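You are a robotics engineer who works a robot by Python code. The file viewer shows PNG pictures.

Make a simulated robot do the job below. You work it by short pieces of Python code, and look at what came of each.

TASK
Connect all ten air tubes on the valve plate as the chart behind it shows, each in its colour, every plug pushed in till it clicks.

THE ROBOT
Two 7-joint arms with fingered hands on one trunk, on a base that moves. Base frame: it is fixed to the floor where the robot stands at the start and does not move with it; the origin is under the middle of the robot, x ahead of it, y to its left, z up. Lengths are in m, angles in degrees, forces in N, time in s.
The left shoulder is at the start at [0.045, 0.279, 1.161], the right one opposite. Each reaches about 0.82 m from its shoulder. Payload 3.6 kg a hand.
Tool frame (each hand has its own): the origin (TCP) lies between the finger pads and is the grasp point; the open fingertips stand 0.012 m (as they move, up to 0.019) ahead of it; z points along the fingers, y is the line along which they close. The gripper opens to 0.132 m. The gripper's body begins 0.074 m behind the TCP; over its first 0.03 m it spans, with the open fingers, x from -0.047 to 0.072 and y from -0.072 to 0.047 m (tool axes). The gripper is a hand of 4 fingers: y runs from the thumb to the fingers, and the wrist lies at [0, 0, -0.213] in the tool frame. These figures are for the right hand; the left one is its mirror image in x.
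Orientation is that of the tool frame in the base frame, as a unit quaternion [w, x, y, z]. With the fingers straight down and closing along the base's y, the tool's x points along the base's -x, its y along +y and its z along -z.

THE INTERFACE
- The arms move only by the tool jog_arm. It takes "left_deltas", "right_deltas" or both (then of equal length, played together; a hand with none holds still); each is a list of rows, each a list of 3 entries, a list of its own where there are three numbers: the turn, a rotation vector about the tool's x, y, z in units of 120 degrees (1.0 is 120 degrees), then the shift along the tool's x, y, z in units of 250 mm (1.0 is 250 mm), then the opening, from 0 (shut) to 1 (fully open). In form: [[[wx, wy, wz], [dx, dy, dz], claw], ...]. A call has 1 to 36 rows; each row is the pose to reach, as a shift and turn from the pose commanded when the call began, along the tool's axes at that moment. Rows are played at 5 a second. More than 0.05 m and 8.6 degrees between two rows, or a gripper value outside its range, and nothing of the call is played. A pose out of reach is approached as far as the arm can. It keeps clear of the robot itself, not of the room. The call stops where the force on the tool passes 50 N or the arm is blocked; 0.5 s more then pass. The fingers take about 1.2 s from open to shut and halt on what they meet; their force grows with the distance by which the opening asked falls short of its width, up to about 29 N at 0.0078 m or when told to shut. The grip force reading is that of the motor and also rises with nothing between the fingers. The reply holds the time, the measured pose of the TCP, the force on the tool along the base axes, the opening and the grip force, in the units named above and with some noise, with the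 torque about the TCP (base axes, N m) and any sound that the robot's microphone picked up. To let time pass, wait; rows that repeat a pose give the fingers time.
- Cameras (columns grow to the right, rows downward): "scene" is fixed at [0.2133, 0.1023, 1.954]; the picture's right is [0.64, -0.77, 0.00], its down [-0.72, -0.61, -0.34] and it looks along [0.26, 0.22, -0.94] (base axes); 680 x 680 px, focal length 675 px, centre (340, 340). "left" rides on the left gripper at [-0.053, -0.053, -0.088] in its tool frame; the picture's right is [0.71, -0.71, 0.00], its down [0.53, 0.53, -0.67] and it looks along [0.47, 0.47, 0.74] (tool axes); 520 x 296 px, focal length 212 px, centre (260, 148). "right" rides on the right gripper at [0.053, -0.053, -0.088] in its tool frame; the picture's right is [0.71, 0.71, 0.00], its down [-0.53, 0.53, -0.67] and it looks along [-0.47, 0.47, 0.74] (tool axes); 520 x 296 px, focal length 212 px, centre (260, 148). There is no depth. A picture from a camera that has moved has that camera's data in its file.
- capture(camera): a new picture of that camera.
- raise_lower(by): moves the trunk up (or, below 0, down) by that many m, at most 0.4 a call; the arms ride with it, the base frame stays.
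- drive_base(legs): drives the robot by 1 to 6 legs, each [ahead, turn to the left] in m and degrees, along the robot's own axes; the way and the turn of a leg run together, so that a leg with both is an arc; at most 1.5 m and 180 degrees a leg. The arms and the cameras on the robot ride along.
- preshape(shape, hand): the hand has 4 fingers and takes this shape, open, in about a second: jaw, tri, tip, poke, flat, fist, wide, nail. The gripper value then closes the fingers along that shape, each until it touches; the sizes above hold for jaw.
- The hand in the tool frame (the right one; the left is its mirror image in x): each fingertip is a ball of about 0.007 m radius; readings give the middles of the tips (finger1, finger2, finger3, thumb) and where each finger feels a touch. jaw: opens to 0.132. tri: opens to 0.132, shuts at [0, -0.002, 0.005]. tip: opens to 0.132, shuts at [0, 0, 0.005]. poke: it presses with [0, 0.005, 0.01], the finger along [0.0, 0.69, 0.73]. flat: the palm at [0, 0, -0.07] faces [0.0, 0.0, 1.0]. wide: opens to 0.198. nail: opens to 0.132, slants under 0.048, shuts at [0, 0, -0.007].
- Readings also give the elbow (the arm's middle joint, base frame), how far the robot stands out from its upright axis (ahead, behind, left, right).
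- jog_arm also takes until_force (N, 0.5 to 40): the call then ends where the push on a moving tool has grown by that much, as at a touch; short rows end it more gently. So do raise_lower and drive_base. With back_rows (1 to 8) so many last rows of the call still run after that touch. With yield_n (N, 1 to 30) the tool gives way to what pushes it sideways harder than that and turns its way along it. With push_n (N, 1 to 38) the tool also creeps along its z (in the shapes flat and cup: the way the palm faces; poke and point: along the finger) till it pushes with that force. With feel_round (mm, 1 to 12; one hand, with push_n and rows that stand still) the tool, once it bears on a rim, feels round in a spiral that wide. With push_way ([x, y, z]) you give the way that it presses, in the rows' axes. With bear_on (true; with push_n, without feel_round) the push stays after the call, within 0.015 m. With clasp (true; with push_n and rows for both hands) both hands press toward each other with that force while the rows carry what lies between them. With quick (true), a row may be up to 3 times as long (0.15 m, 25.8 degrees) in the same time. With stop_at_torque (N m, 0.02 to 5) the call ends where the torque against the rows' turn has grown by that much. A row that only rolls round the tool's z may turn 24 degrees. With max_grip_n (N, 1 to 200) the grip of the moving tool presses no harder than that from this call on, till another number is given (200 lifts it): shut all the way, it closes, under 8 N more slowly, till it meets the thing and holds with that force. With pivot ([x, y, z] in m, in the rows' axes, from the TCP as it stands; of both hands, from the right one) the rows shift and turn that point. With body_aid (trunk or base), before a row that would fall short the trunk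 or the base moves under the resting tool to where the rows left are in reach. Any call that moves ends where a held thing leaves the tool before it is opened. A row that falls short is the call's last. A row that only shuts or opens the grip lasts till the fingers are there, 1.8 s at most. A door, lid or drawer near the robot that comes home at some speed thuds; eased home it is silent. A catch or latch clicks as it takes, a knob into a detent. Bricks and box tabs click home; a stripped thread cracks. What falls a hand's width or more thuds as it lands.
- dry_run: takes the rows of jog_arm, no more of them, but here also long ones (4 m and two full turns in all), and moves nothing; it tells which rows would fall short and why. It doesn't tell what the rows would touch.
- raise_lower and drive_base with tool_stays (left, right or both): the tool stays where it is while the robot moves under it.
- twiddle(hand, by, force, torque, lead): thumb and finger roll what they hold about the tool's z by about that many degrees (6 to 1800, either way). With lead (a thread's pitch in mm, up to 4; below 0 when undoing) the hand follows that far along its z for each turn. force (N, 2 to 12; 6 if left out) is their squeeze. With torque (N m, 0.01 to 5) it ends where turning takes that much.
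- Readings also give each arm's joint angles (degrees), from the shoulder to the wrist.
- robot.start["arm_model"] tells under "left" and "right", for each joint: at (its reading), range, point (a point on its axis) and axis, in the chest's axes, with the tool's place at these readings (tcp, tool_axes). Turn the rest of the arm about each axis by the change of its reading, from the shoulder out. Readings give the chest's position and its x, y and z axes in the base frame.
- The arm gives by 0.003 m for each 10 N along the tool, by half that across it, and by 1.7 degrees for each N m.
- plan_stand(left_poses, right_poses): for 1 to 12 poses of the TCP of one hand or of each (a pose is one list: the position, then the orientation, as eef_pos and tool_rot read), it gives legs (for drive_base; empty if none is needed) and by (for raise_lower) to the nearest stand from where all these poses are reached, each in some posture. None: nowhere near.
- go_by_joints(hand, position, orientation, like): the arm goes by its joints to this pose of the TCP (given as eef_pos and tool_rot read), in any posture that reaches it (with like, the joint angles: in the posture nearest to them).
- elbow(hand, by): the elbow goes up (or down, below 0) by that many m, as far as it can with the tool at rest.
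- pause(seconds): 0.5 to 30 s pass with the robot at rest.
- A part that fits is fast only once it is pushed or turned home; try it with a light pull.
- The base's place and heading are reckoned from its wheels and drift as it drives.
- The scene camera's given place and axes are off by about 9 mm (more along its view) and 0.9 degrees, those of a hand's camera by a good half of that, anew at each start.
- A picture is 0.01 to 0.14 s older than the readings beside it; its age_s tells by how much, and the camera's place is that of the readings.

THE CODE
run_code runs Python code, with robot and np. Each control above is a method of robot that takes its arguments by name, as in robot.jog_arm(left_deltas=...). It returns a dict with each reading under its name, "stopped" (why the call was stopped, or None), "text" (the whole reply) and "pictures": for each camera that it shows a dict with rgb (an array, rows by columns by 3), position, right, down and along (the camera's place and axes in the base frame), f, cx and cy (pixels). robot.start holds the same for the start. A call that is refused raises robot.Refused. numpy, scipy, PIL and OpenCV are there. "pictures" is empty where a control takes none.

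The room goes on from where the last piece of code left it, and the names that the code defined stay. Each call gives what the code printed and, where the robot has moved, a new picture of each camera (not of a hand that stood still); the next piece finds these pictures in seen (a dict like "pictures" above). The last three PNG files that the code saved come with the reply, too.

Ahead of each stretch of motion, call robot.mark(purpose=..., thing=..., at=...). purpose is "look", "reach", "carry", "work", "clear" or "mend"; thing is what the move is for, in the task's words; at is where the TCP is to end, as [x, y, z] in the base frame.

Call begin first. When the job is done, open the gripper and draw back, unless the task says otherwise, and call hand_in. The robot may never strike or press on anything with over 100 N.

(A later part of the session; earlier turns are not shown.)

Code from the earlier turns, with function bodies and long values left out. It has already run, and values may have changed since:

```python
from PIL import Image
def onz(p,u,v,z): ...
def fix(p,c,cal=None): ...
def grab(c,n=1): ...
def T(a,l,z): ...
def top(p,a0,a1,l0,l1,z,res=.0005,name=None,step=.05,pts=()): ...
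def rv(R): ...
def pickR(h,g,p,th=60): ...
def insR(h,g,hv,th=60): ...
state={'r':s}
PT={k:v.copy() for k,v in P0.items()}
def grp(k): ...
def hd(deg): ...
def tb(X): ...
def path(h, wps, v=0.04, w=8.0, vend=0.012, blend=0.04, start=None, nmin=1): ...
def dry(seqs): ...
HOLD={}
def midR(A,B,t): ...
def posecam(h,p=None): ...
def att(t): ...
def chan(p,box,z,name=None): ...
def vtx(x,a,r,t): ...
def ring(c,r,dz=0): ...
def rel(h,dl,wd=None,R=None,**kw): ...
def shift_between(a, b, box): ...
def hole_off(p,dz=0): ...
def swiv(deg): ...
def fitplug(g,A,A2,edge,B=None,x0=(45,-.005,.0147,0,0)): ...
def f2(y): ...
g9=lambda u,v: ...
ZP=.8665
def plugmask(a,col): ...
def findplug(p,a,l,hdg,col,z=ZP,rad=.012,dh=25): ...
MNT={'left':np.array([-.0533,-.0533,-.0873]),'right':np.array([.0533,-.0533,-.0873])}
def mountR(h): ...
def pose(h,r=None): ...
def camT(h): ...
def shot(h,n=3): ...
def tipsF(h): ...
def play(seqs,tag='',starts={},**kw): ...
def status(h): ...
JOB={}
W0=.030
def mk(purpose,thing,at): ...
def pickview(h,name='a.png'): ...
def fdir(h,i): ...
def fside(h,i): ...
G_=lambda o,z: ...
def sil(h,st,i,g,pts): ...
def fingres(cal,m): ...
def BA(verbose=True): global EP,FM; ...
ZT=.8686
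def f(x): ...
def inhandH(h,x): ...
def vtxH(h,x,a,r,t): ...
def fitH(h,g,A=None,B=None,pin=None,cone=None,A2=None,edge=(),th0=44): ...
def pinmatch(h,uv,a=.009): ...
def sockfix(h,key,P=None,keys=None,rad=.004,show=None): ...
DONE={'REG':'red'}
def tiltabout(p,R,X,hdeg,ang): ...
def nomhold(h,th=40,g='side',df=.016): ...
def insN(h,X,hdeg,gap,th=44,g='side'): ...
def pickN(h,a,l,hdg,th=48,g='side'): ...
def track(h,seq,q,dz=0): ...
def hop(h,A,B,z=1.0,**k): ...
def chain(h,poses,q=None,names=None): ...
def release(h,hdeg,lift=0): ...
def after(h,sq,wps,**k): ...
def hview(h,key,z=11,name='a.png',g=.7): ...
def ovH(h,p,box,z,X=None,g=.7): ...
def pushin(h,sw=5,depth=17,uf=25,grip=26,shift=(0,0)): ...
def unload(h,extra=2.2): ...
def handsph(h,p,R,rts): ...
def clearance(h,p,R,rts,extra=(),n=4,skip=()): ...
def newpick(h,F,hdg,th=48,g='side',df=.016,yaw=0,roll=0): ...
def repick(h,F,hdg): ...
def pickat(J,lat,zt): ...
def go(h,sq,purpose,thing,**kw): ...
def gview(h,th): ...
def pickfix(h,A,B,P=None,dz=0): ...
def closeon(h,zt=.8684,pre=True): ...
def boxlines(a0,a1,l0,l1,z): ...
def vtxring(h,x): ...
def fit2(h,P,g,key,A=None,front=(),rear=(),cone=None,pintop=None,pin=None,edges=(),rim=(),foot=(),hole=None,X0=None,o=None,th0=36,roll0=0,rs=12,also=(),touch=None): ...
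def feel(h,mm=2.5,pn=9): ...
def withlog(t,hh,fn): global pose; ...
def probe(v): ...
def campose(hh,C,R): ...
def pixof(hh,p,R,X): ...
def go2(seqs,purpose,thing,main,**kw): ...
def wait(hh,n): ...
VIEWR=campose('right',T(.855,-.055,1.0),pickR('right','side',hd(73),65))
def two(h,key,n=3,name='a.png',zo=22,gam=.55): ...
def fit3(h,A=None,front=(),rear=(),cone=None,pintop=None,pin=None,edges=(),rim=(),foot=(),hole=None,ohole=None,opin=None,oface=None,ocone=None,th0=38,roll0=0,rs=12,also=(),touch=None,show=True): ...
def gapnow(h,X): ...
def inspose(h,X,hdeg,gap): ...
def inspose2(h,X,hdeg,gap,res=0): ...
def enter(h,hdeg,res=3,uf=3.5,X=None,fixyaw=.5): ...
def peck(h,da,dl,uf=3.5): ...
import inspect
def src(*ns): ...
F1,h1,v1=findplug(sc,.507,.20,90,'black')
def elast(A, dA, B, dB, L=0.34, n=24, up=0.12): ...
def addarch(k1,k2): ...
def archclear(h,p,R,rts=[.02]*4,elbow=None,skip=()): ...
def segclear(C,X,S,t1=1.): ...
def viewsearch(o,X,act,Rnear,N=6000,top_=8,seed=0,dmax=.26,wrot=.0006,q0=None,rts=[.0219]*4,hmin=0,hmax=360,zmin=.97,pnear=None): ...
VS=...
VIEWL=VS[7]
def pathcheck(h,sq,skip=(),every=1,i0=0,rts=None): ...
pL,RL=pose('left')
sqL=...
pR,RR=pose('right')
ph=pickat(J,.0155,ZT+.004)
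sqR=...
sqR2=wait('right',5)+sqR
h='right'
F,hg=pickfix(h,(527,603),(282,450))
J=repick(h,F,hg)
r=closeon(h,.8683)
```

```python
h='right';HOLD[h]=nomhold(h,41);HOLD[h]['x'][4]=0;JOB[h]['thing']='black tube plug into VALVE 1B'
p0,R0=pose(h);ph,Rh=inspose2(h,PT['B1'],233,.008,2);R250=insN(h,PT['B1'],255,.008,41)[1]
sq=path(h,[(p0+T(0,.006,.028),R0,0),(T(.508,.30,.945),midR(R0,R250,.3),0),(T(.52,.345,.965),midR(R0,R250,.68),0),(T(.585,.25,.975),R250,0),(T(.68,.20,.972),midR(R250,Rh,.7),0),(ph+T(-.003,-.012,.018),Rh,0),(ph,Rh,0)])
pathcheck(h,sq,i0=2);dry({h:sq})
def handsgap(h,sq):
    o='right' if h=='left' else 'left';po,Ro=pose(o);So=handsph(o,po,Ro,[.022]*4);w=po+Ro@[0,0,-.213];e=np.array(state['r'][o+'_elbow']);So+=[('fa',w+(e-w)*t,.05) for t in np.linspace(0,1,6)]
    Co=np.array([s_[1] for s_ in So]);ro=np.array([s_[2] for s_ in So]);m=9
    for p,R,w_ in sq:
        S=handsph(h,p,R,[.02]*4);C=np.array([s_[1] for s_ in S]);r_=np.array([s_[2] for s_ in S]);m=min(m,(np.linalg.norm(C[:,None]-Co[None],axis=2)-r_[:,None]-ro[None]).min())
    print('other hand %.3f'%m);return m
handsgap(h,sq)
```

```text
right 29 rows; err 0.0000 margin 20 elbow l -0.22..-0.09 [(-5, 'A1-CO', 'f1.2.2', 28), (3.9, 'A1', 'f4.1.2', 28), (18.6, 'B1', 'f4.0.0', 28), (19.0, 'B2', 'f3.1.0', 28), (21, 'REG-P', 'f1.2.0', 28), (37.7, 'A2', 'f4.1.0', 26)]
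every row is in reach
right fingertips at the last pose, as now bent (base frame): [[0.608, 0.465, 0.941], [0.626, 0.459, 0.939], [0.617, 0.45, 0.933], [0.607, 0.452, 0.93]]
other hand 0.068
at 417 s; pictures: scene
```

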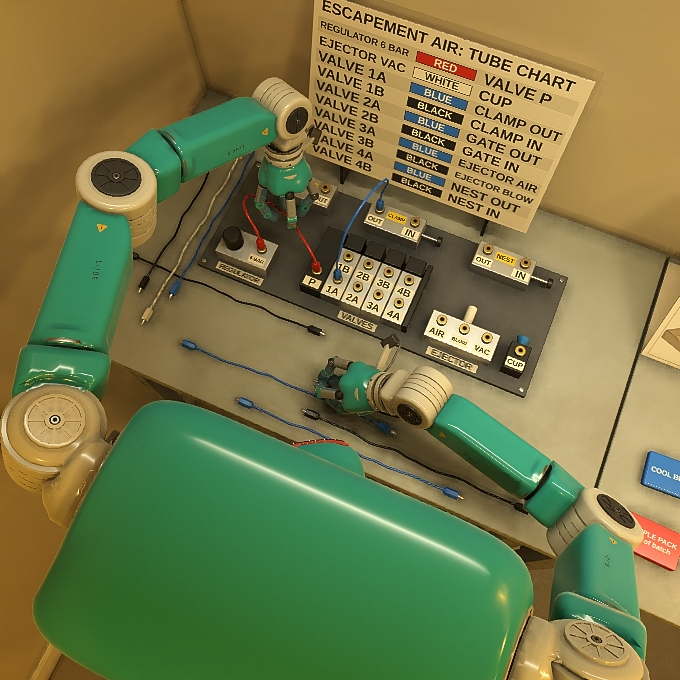

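```python
ph,Rh=inspose2(h,PT['B1'],236,.008,2)
sq=path(h,[(p0+T(0,.006,.028),R0,0),(T(.508,.30,.945),midR(R0,R250,.3),0),(T(.52,.345,.965),midR(R0,R250,.68),0),(T(.585,.25,.975),R250,0),(T(.68,.20,.972),midR(R250,Rh,.7),0),(ph+T(-.003,-.012,.018),Rh,0),(ph,Rh,0)])
r=go(h,sq,'carry',JOB[h]['thing'],max_grip_n=9)
if r:two(h,'B1')
```

```text
rows 29 err 0.0 margins [100.  21.  65.  44.  27.  63.  68.] elbow l -0.224 -0.092
t425.3 right tcp [0.721  0.2502 0.9374] F [ 0.2 -0.4 -0.1] w 0.0124 g 9.3 q [  85    6 -106   66 -133   19  -74] elb [ 0.54 -0.11  1.23] left extent 0.554
   tips [[14.2, 0.3, 4.7], [0.0, 12.3, 4.8], [-4.2, 0.3, 1.0], [0.1, -7.1, 2.7]] z [941.7 940.5 934.7 931.9] touch [[11, 4, 10], [4, 10, 10], None, None]
at 427 s; pictures: scene, right, a.png
```

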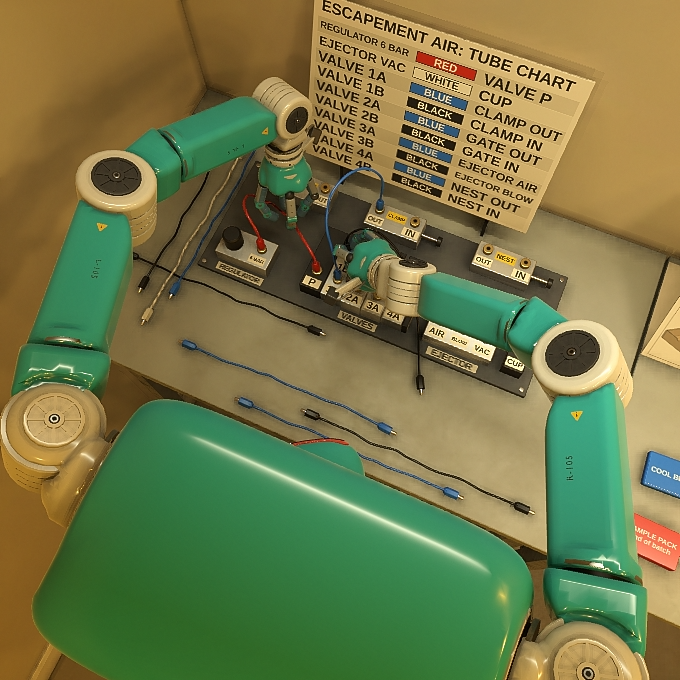

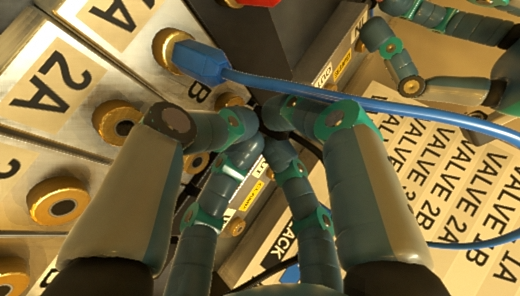

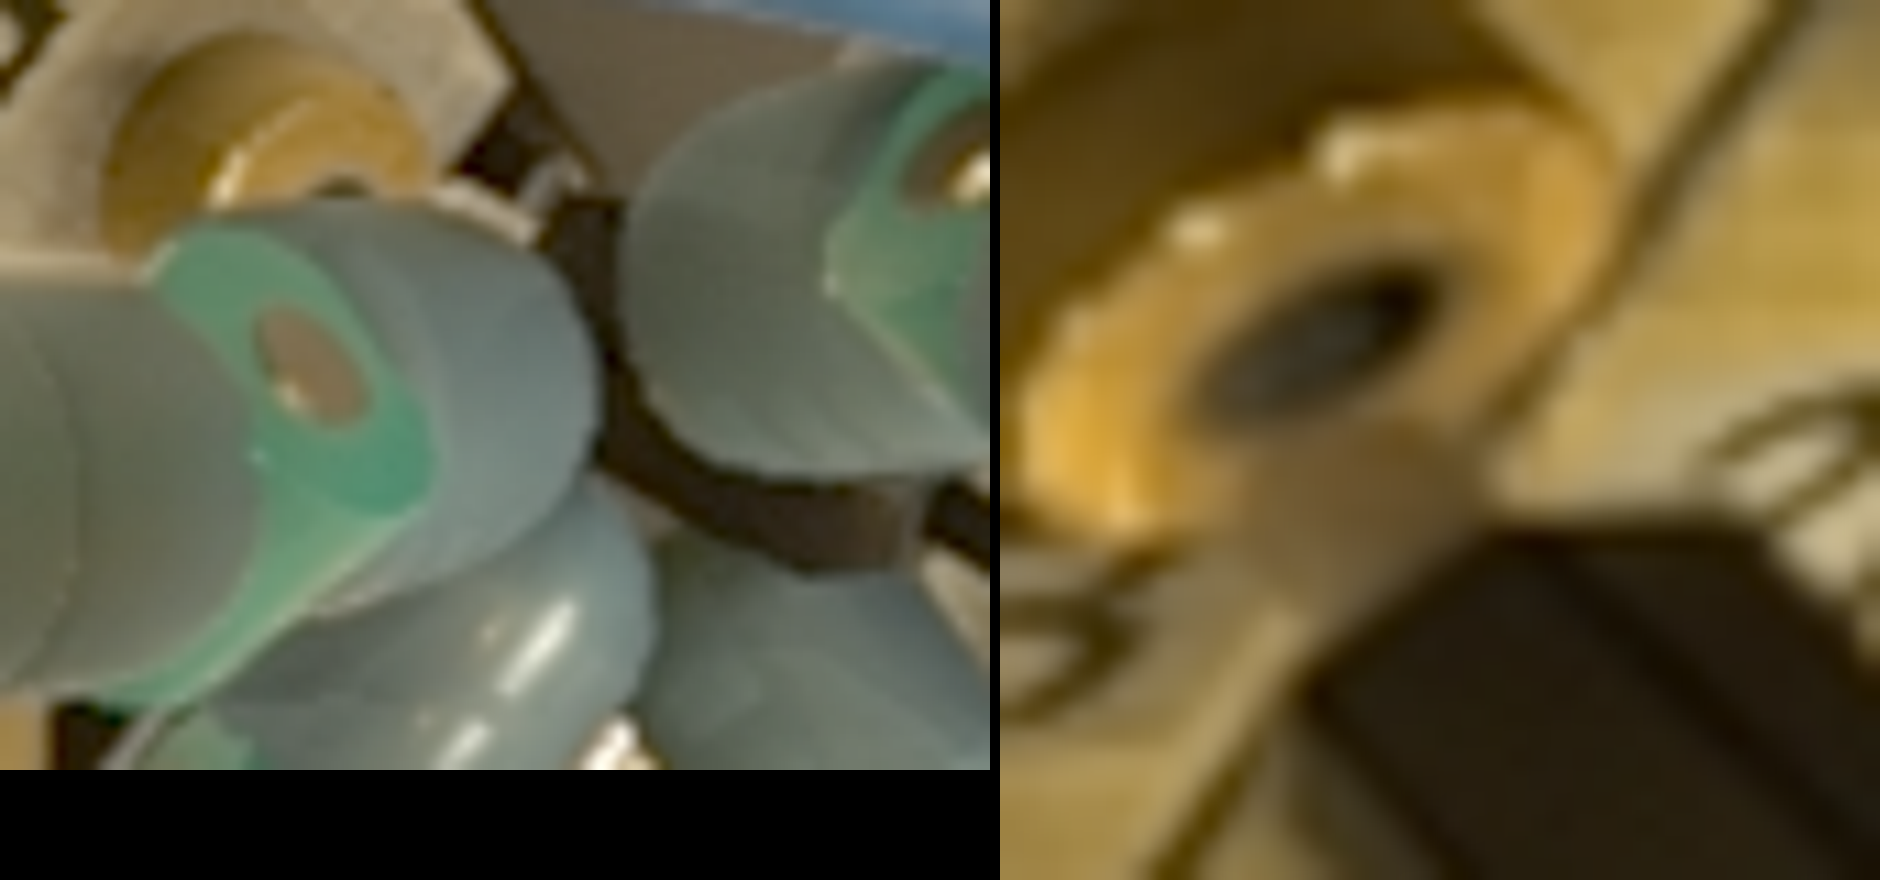

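```python
X=fit3(h,A=(812,575),front=[(180,(557,203))],edges=[(60,(640,492)),(60,(720,535))],rim=[(422,150),(330,86),(250,128),(213,195)],foot=[(103,200),(160,80),(260,35)],ohole=(318,345),opin=(358,508),also=('A2','A3'),th0=40)
```

```text
theta 41.5 u -0.5 z 21.3 w -0.1 (tips -0.6) roll -12.6 yaw -2.0 | pinch 17.7 behind the face, 6.5 over the axis socket [ 1.1 -1.5  1. ] rms 0.70 max 1.7
pin tip - hole (mm) [0.9 3.6 5.1] tilt 2.4 top leans [0.04 0.01]
at 427 s; pictures: a.png
```

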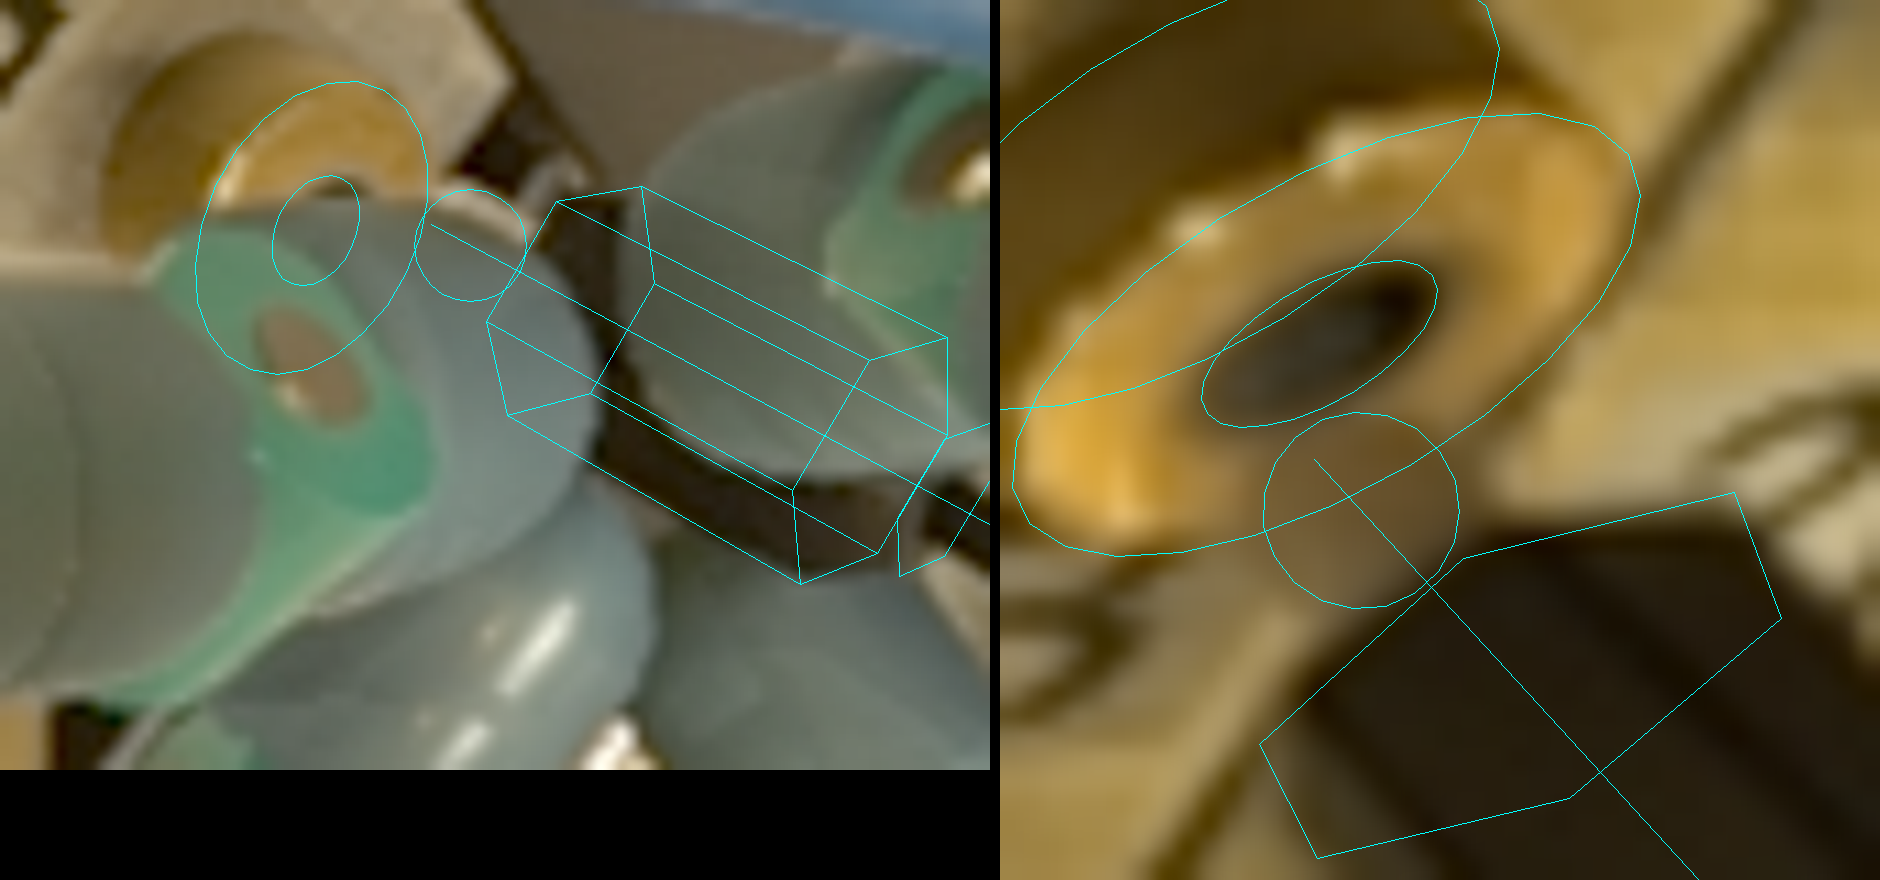

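```python
S3=inspect.getsource(fit3).replace("also=(),touch=None,show=True):","also=(),touch=None,show=True,over=()):").replace("        if touch is not None:","""        for q in over:
            V=np.array([proj(Po,p0+R0@vtxH(h,x,0,.0066,t)) for t in range(0,360,60)])-proj(Po,X)-(go_(*q)-go_(*ohole));e+=list(V[np.linalg.norm(V,axis=1).argmin()]/.45)
        if touch is not None:""")
exec(S3,globals())
X=fit3(h,A=(812,575),front=[(180,(557,203))],edges=[(60,(640,492)),(60,(720,535))],rim=[(422,150),(330,86),(250,128),(213,195)],foot=[(103,200),(160,80),(260,35)],ohole=(318,345),opin=(358,508),also=('A2','A3'),th0=40,over=[(292,690),(492,533),(750,520)],roll0=-15)
```

```text
theta 38.9 u -0.0 z 21.1 w -0.1 (tips -0.6) roll -4.1 yaw -2.9 | pinch 17.6 behind the face, 6.8 over the axis socket [ 1.  -1.6  1.1] rms 0.90 max 2.0
pin tip - hole (mm) [0.4 3.  4.8] tilt 4.9 top leans [0.08 0.03]
at 427 s; pictures: a.png
```

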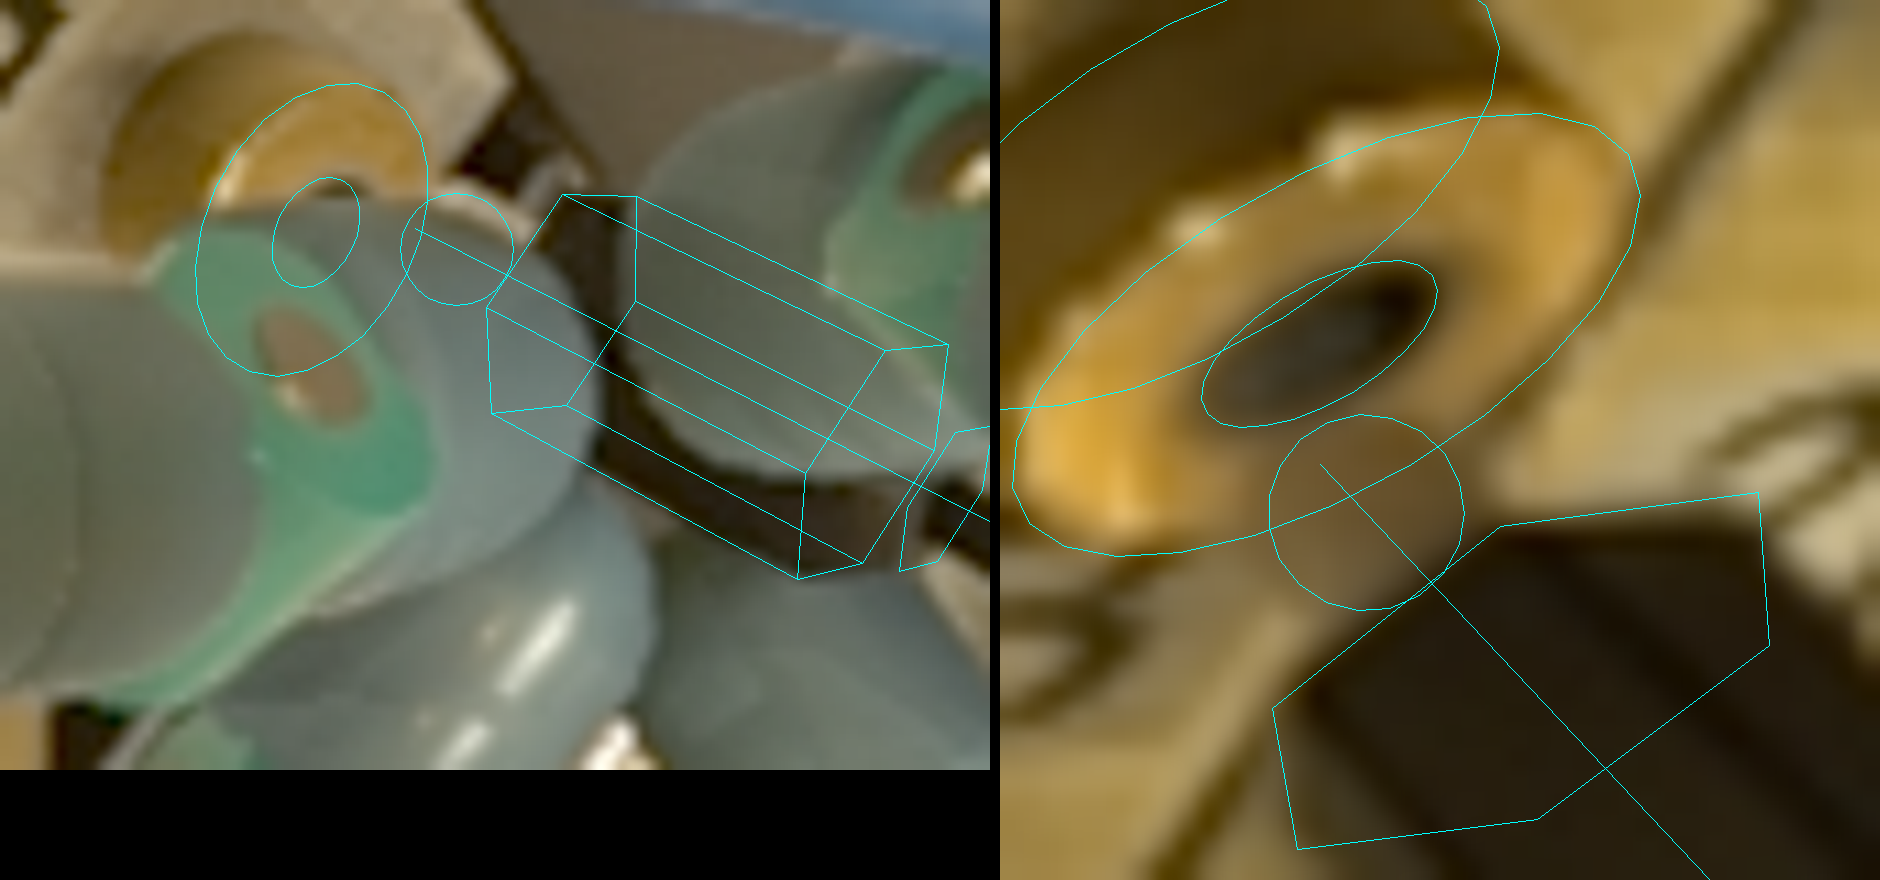

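```python
JOB[h]['X']=X+T(-.0002,-.0003,0);v=enter(h,236,res=4);two(h,'B1',n=2)
```

```text
>> stopped in row 7 (right hand): the force on the tool changed by as much as was asked; the commanded pose now lies on the row's line, as far along as the tool got
t429.6 right tcp [0.7207 0.2476 0.93  ] F [-0.4 -0.8 -1.4] w 0.0124 g 9.4 q [  85    6 -107   65 -133   16  -76] elb [ 0.54 -0.11  1.23] left extent 0.554
   tips [[14.2, 0.3, 4.7], [0.3, 13.4, 5.2], [-4.2, 0.3, 1.0], [0.1, -7.1, 2.7]] z [934.1 933.8 927.4 924.5] touch [[12, 4, 9], [4, 11, 9], None, None]
pin tip - hole (mm) [ 0.2  0.8 -2.6] tilt 4.4 top leans [0.06 0.04]
at 431 s; pictures: scene, right, a.png
```

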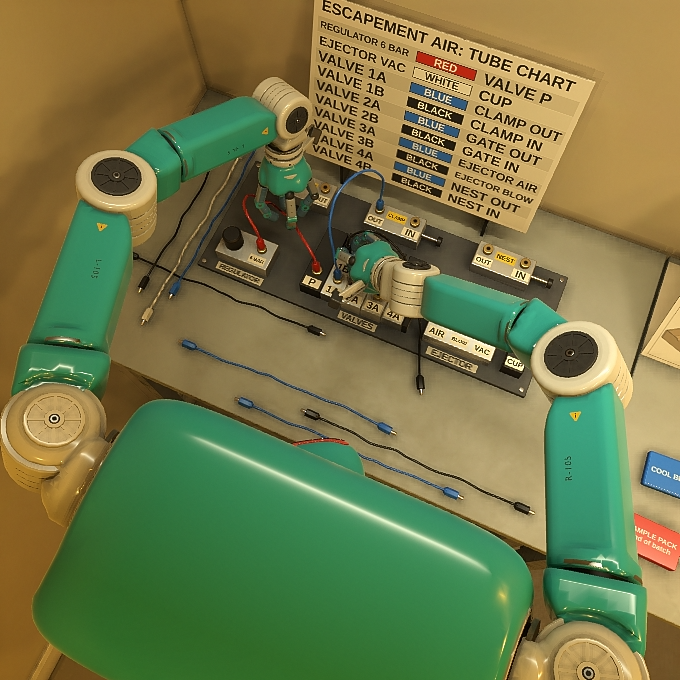

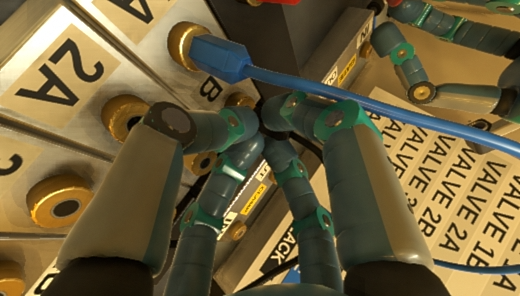

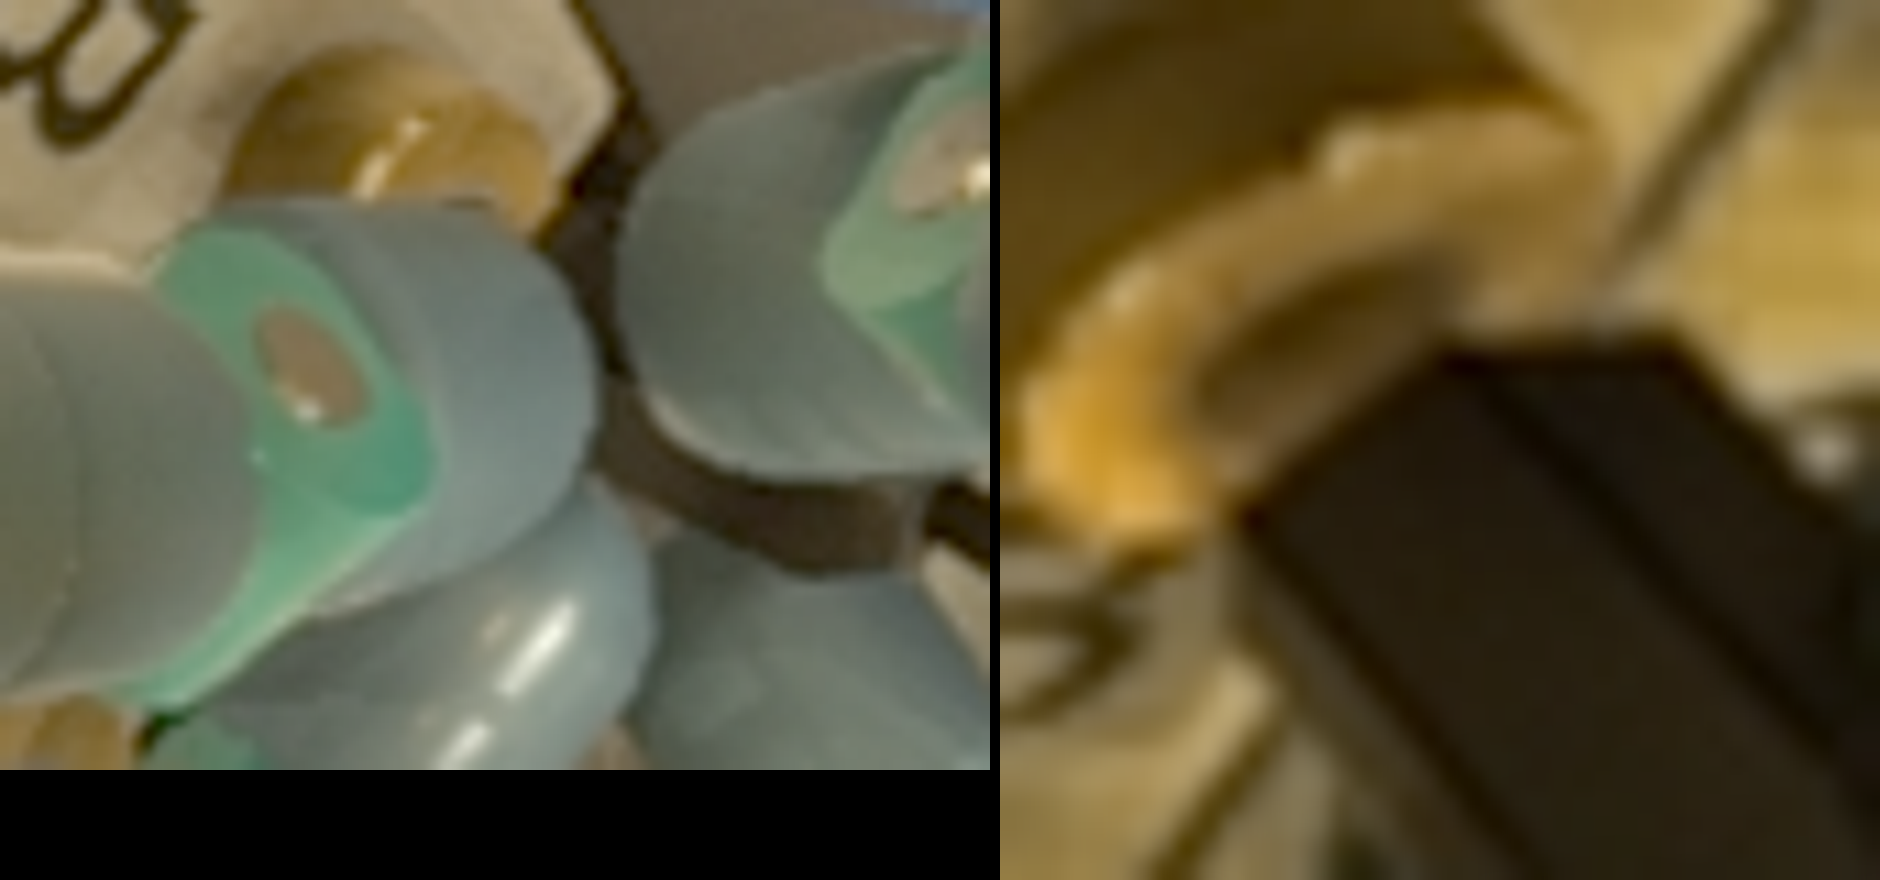

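```python
r=pushin(h,sw=4,depth=17);print(r.get('heard'))
```

```text
>> heard snap
t434.9 right tcp [0.721  0.2497 0.923 ] F [ 1.  -0.4 18.7] w 0.0125 g 25.9 q [  89    3 -115   61 -120   12  -80] elb [ 0.54 -0.08  1.25] left extent 0.553
   tips [[14.2, 0.3, 4.7], [0.1, 12.0, 5.1], [0.7, -0.1, -1.9], [0.6, -6.2, 2.8]] z [926.6 925.5 924.6 918.1] touch [[12, 4, 10], [4, 11, 10], None, None]
pin tip - hole (mm) [ -0.2   2.1 -10.3] tilt 7.0 top leans [0.09 0.08]
snap
at 435 s; pictures: scene, right
```

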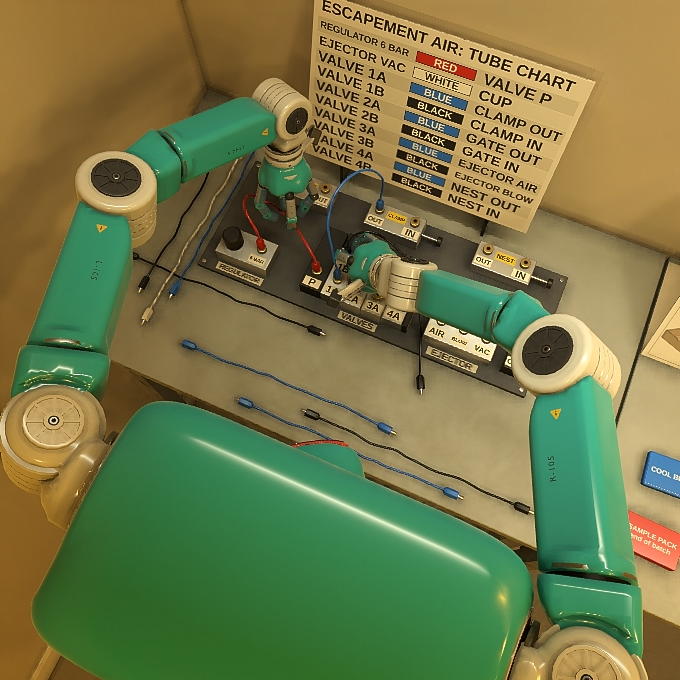

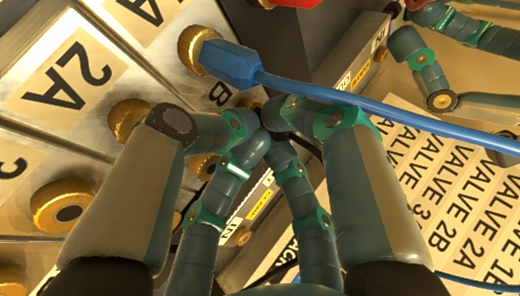

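```python
DONE['B1']='black';r=unload(h);sc=fix(grab('scene',6),'scene')
top(sc,.42,.92,-.15,.45,.875,res=.0005,name='a.png')
c_=tb(onz(sc,421,382,ZP));print(c_);F1,h1,v1=findplug(sc,c_[0],c_[1],205,'black');Image.fromarray(v1).save('b.png')
```

```text
t438.1 right tcp [0.7206 0.2481 0.9232] F [ 3.2  3.3 -2.3] w 0.0124 g 26.3 q [  90    3 -116   62 -118   13  -81] elb [ 0.54 -0.08  1.25] left extent 0.555
   tips [[13.0, 0.2, 5.0], [0.1, 12.0, 5.1], [0.7, -0.1, -1.9], [0.6, -6.2, 2.8]] z [925.8 925.5 924.9 918.4] touch [[12, 4, 9], [5, 11, 10], None, None]
[0.5772 0.0627 0.8665]
plug face [0.5659 0.0583 0.8665] heading 206.0 fit 0.75
at 440 s; pictures: scene, a.png, b.png
```

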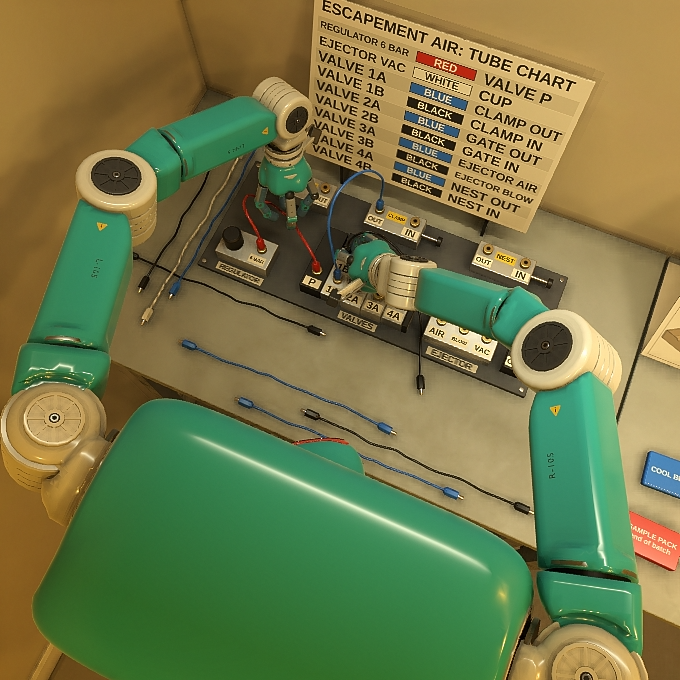

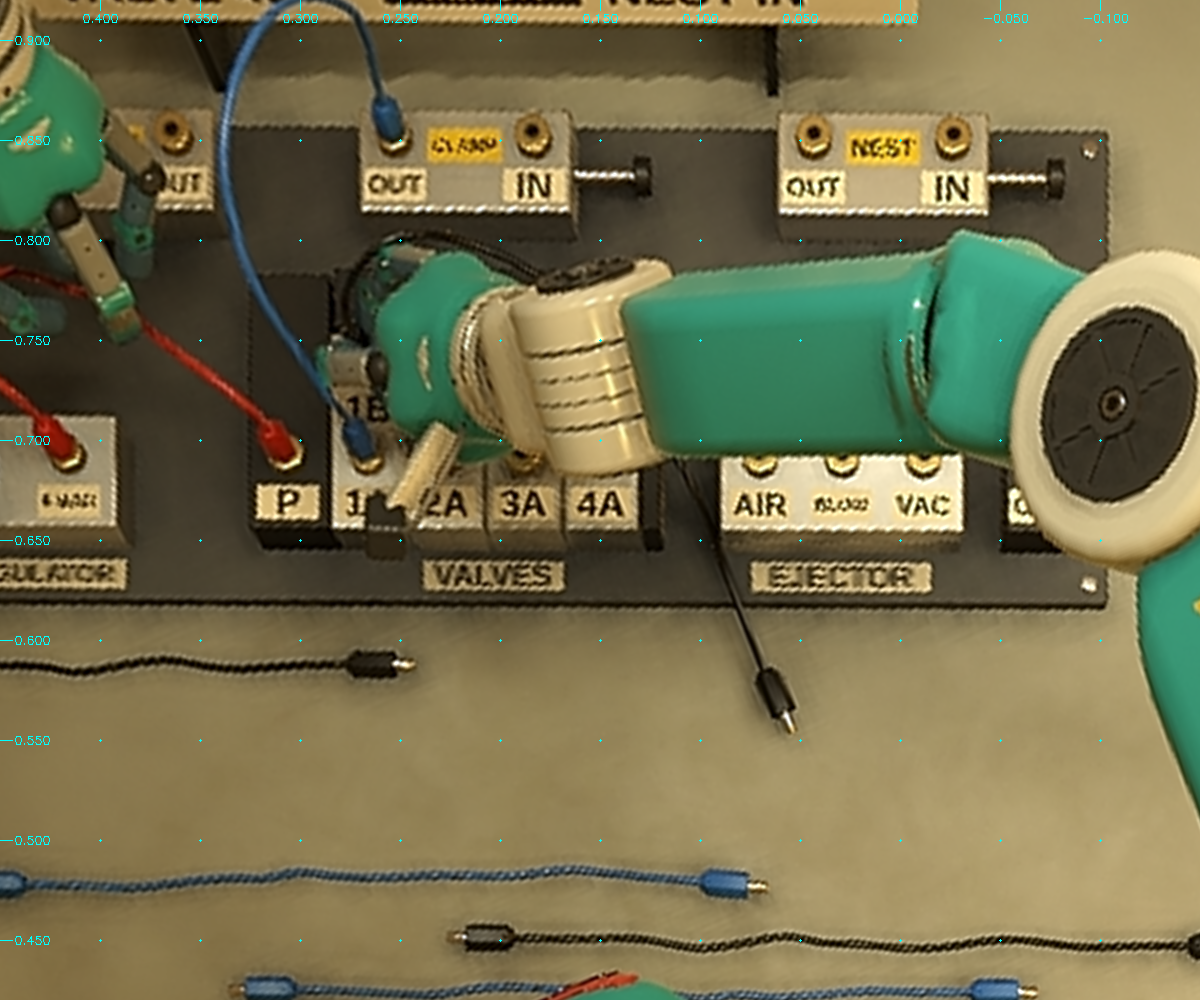

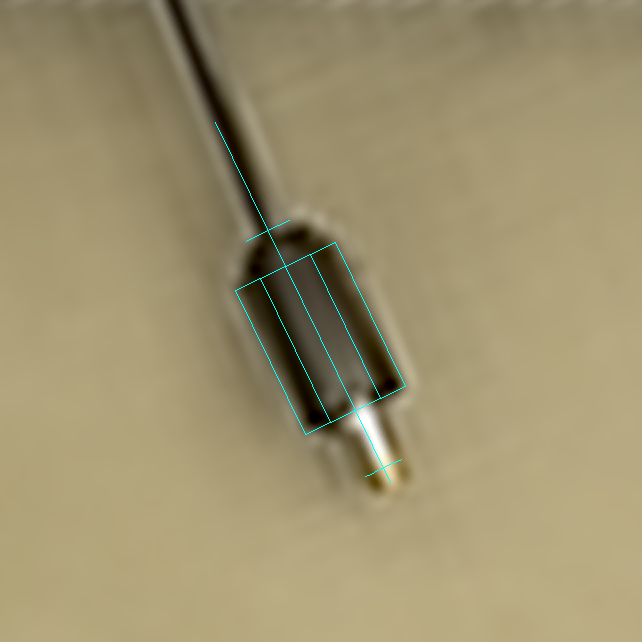

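```python
JOB['left']={};J=newpick('left',F1,h1);J['thing']='black tube plug for CLAMP IN'
for th in(48,45,42):
    J=newpick('left',F1,h1,th);print(th,clearance('left',pickat(J,.0155,ZT),J['R'],[.0219]*4),clearance('left',pickat(J,.0106,ZT),J['R'],[.014,.014,.005,.008]),archclear('left',pickat(J,.0155,ZT),J['R']))
HOLD['left']=nomhold('left',41)
for hh in(170,180,190,200,210,220,230):
    p,R=inspose2('left',PT['CI'],hh,-.011,6);Q,E,EL,M=track('left',[(p,R,0)]*4,np.array([84,15,-110,61,-126,66,-20.]))
    print(hh,clearance('left',p,R,[.013,.013,.004,.006],skip=('CI',),n=3),archclear('left',p,R,[.013,.013,.004,.006],T(*EL[-1])),'cam',tb(p+R@MNT['left']).round(3),Q[-1].round(),E[-1].round(4))
act=inspose2('left',PT['CI'],195,.008,2)
VS=viewsearch('right',PT['CI'],act,[VIEWR[1],pickR('right','side',hd(90),25),pose('right')[1],insR('right','side',hd(260),55)],N=30000,hmin=262,hmax=330,dmax=.27,zmin=.955)
```

```text
48 [('ejector', -6.4, 'f1.2.5'), ('plate', -1.5, 'f1.1.5'), ('table', 1.0, 'f1.1.0'), ('valve', 13.0, 'palm')] [('ejector', -5.1, 'f1.2.5'), ('plate', -1.6, 'f1.1.5'), ('table', 1.5, 'f1.1.0'), ('valve', 9.7, 'palm')] [('A1-CO', 80, 'palm'), ('REG-P', 122, 'palm')]
45 [('ejector', -3.5, 'f1.2.5'), ('plate', -0.5, 'f1.1.2'), ('table', 1.5, 'f1.0.0'), ('valve', 16.4, 'f2.2.8')] [('ejector', -3.4, 'f1.2.5'), ('plate', -0.1, 'f1.1.5'), ('table', 1.9, 'f1.0.0'), ('valve', 14.0, 'palm')] [('A1-CO', 82, 'palm'), ('REG-P', 125, 'palm')]
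42 [('ejector', -0.5, 'f1.2.5'), ('plate', 0.4, 'f1.1.2'), ('table', 1.5, 'f1.0.0'), ('valve', 19.8, 'f2.2.8')] [('ejector', -0.9, 'f1.2.5'), ('plate', 1.4, 'f1.1.5'), ('table', 1.9, 'f1.0.0'), ('valve', 18.4, 'palm')] [('A1-CO', 86, 'palm'), ('REG-P', 128, 'palm')]
170 [('clamp', 6.8, 'f4.0.0'), ('coil', 12.9, 'f4.2.0'), ('valve', 18.4, 'f4.1.8')] [('A1-CO', 23, 'palm'), ('REG-P', 51, 'forearm')] cam [0.752 0.118 0.986] [  85.   24. -112.   73. -141.   39.  -37.] 0.0
180 [('clamp', 6.8, 'f4.0.0'), ('coil', 14.4, 'f4.2.0'), ('valve', 19.3, 'f4.2.0')] [('A1-CO', 29, 'f2.2.0'), ('REG-P', 70, 'forearm')] cam [0.764 0.104 0.986] [  85.   20. -111.   71. -137.   47.  -32.] 0.0
190 [('clamp', 6.8, 'f4.0.0'), ('coil', 13.4, 'f3.2.0'), ('valve', 18.8, 'f3.2.0')] [('A1-CO', 33, 'f2.2.0'), ('REG-P', 88, 'forearm')] cam [0.779 0.093 0.986] [  85.   15. -110.   66. -133.   54.  -28.] 0.0
200 [('clamp', 6.8, 'f4.0.0'), ('coil', 12.7, 'f3.2.0'), ('valve', 18.4, 'f3.1.8')] [('A1-CO', 38, 'f2.2.0'), ('REG-P', 103, 'forearm')] cam [0.794 0.084 0.986] [  84.   10. -109.   58. -128.   60.  -26.] 0.0
210 [('clamp', 6.8, 'f4.0.0'), ('coil', 12.6, 'f3.2.0'), ('valve', 18.3, 'f3.1.8')] [('A1-CO', 43, 'f2.1.5'), ('REG-P', 119, 'forearm')] cam [0.812 0.079 0.986] [  83.    4. -108.   47. -122.   65.  -25.] 0.0
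220 [('clamp', 6.8, 'f4.0.0'), ('coil', 13.0, 'f3.2.0'), ('valve', 18.6, 'f3.2.0')] [('A1-CO', 46, 'f2.1.0'), ('REG-P', 139, 'forearm')] cam [0.829 0.076 0.986] [  81.   -6. -106.   27. -118.   69.  -29.] 0.0
230 [('clamp', 6.8, 'f4.0.0'), ('coil', 14.2, 'f3.2.0'), ('valve', 19.3, 'f3.2.0')] [('A1-CO', 50, 'f2.1.0'), ('REG-P', 152, 'f2.2.0')] cam [0.847 0.077 0.986] [  78.  -16. -103.    6. -116.   72.  -33.] 0.0207
374 candidates
at 440 s; pictures: none, as the robot has not moved
```

```python
act=inspose2('left',PT['CI'],176,.008,2)
qR=np.array([47,22,-36,55,-76,50,-28.])
VS=viewsearch('right',PT['CI'],act,[VIEWR[1],pickR('right','side',hd(90),25),pose('right')[1],insR('right','side',hd(260),55)],N=40000,hmin=255,hmax=330,dmax=.27,zmin=.955,q0=qR)
for nm,(p,R) in [('VIEWR',VIEWR)]:
    print(nm,pixof('right',p,R,PT['CI']),clearance('right',p,R,[.022]*4))
```

```text
765 candidates
VIEWR (array([248.9486,  58.7053]), np.float64(0.22487285204199428)) [('NO', 30.3, 'f1.0.8'), ('NI', 31.1, 'f1.2.0'), ('nest', 33.0, 'f1.1.0'), ('chart', 43.3, 'f4.2.0')]
at 440 s; pictures: none, as the robot has not moved
```

```python
SV=inspect.getsource(viewsearch).replace("for cst,p,R,az,el,dd,uv,rot in cand[:400]:","why={}\n    for cst,p,R,az,el,dd,uv,rot in cand[:1200]:").replace("if cl[1]<22 or ac[1]<12:continue","if cl[1]<20 or ac[1]<12:k_=cl[0] if cl[1]<20 else ac[0];why[k_]=why.get(k_,0)+1;continue").replace("(o=='left' and EL[-1,1]>.585):continue","(o=='left' and EL[-1,1]>.585):why['ik']=why.get('ik',0)+1;continue").replace("'candidates')","'candidates',why)")
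exec(SV,globals())
VS=viewsearch('right',PT['CI'],act,[VIEWR[1],pickR('right','side',hd(90),25),insR('right','side',hd(260),55)],N=40000,hmin=255,hmax=310,dmax=.29,zmin=.955,q0=qR)
```

```text
0 cost 0.249 az 280 el 36 d 0.255 rot 28 [443.  92.] tcp [0.829 0.084 1.068] z [0.33 0.94 0.05] ('chart', 25.0, 'f4.1.0') ('A1-CO', 148, 'f2.0.0') [ 50  17 -34  49 -40  46 -51] [ 0.49 -0.22  1.1 ]
1 cost 0.252 az 273 el 32 d 0.264 rot 24 [ 37. 101.] tcp [ 0.799 -0.011  0.95 ] z [ 0.26  0.16 -0.95] ('NI', 33.0, 'f1.0.0') ('A1-CO', 223, 'f3.2.0') [  58   20  -44   65 -130   79   11] [ 0.52 -0.22  1.14]
2 cost 0.257 az 277 el 38 d 0.256 rot 21 [81. 67.] tcp [0.79  0.017 0.981] z [ 0.04  0.2  -0.98] ('chart', 46.2, 'f4.2.0') ('A1-CO', 193, 'f3.2.0') [  68   16  -45   49 -117   86    9] [ 0.54 -0.18  1.18]
3 cost 0.265 az 279 el 31 d 0.273 rot 28 [88. 64.] tcp [0.792 0.003 0.988] z [-0.16  0.31 -0.94] ('chart', 33.1, 'palm') ('A1-CO', 207, 'f3.2.0') [  79    9  -45   15 -102   88   -5] [ 0.55 -0.13  1.23]
4 cost 0.266 az 274 el 24 d 0.264 rot 43 [447.  79.] tcp [0.805 0.04  1.043] z [0.29 0.91 0.3 ] ('chart', 46.3, 'f1.2.0') ('A1-CO', 188, 'f2.0.0') [ 47  15 -33  35 -22  65 -73] [ 0.48 -0.21  1.09]
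5 cost 0.268 az 276 el 30 d 0.252 rot 16 [162.  34.] tcp [0.794 0.029 0.967] z [ 0.12  0.61 -0.79] ('nest', 44.8, 'f1.0.0') ('A1-CO', 198, 'f4.1.0') [  56   22  -39   57 -101   68   -9] [ 0.51 -0.23  1.14]
6 cost 0.269 az 280 el 22 d 0.250 rot 26 [187.  54.] tcp [0.808 0.035 0.962] z [ 0.02  0.72 -0.69] ('chart', 25.6, 'f4.2.0') ('A1-CO', 188, 'f3.1.0') [  61   11  -20   32 -104   76  -13] [ 0.52 -0.18  1.15]
7 cost 0.270 az 266 el 29 d 0.275 rot 21 [27. 46.] tcp [ 0.754 -0.013  0.958] z [ 0.08  0.28 -0.96] ('nest', 51.9, 'f1.0.0') ('A1-CO', 233, 'f3.2.0') [  55   24  -41   71 -120   85   16] [ 0.51 -0.25  1.13]
1136 candidates {'chart': 417, 'ik': 11}
at 440 s; pictures: none, as the robot has not moved
```

```python
VIEWR2=VS[1];h='right';p0,R0=pose(h);sq=release(h,236)
sq=after(h,sq,[(T(.685,.175,1.035),midR(R0,VIEWR2[1],.08),W0),(T(.71,.07,1.07),midR(R0,VIEWR2[1],.5),W0),(T(.78,-.005,1.02),midR(R0,VIEWR2[1],.92),W0),(VIEWR2[0],VIEWR2[1],W0)])
pathcheck(h,sq,skip=('B1',),i0=1);print(np.degrees(np.linalg.norm(rv(R0.T@VIEWR2[1]))))
r=go(h,sq,'clear','black tube plug in VALVE 1B',max_grip_n=7)
sc=fix(grab('scene',8),'scene');top(sc,.42,.92,-.15,.45,.875,res=.0005,name='a.png')
F1,h1,v1=findplug(sc,.575,.063,210,'black',rad=.02);Image.fromarray(v1).save('b.png')
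```

```text
right 28 rows; err 0.0000 margin 25 elbow l -0.23..-0.08 [(-6, 'A1-CO', 'f1.2.0', 2), (4.3, 'B2', 'f3.0.0', 1), (6.4, 'A1', 'f4.0.8', 1), (6.7, 'A2', 'f4.1.0', 1), (23, 'REG-P', 'f1.2.0', 1), (33.0, 'NI', 'f1.0.0', 27)]
159.7212661413796
rows 28 err 0.0 margins [62. 26. 31. 38. 27. 72. 91.] elbow l -0.234 -0.084
t448.0 right tcp [ 0.7979 -0.0121  0.9514] F [-0.9 -0.   0.6] w 0.0305 g 0.1 q [  73   30  -76   67 -105   63   21] elb [ 0.54 -0.25  1.21] left extent 0.556
   tips [[22.1, -0.5, 5.3], [-0.1, 22.3, 4.6], [-21.1, -0.3, 5.0], [-0.4, -22.2, 4.9]] z [946.6 940.3 946.7 953.5] touch []
plug face [0.5722 0.0603 0.8665] heading 205.0 fit 0.74
at 448 s; pictures: scene, right, a.png, b.png
```

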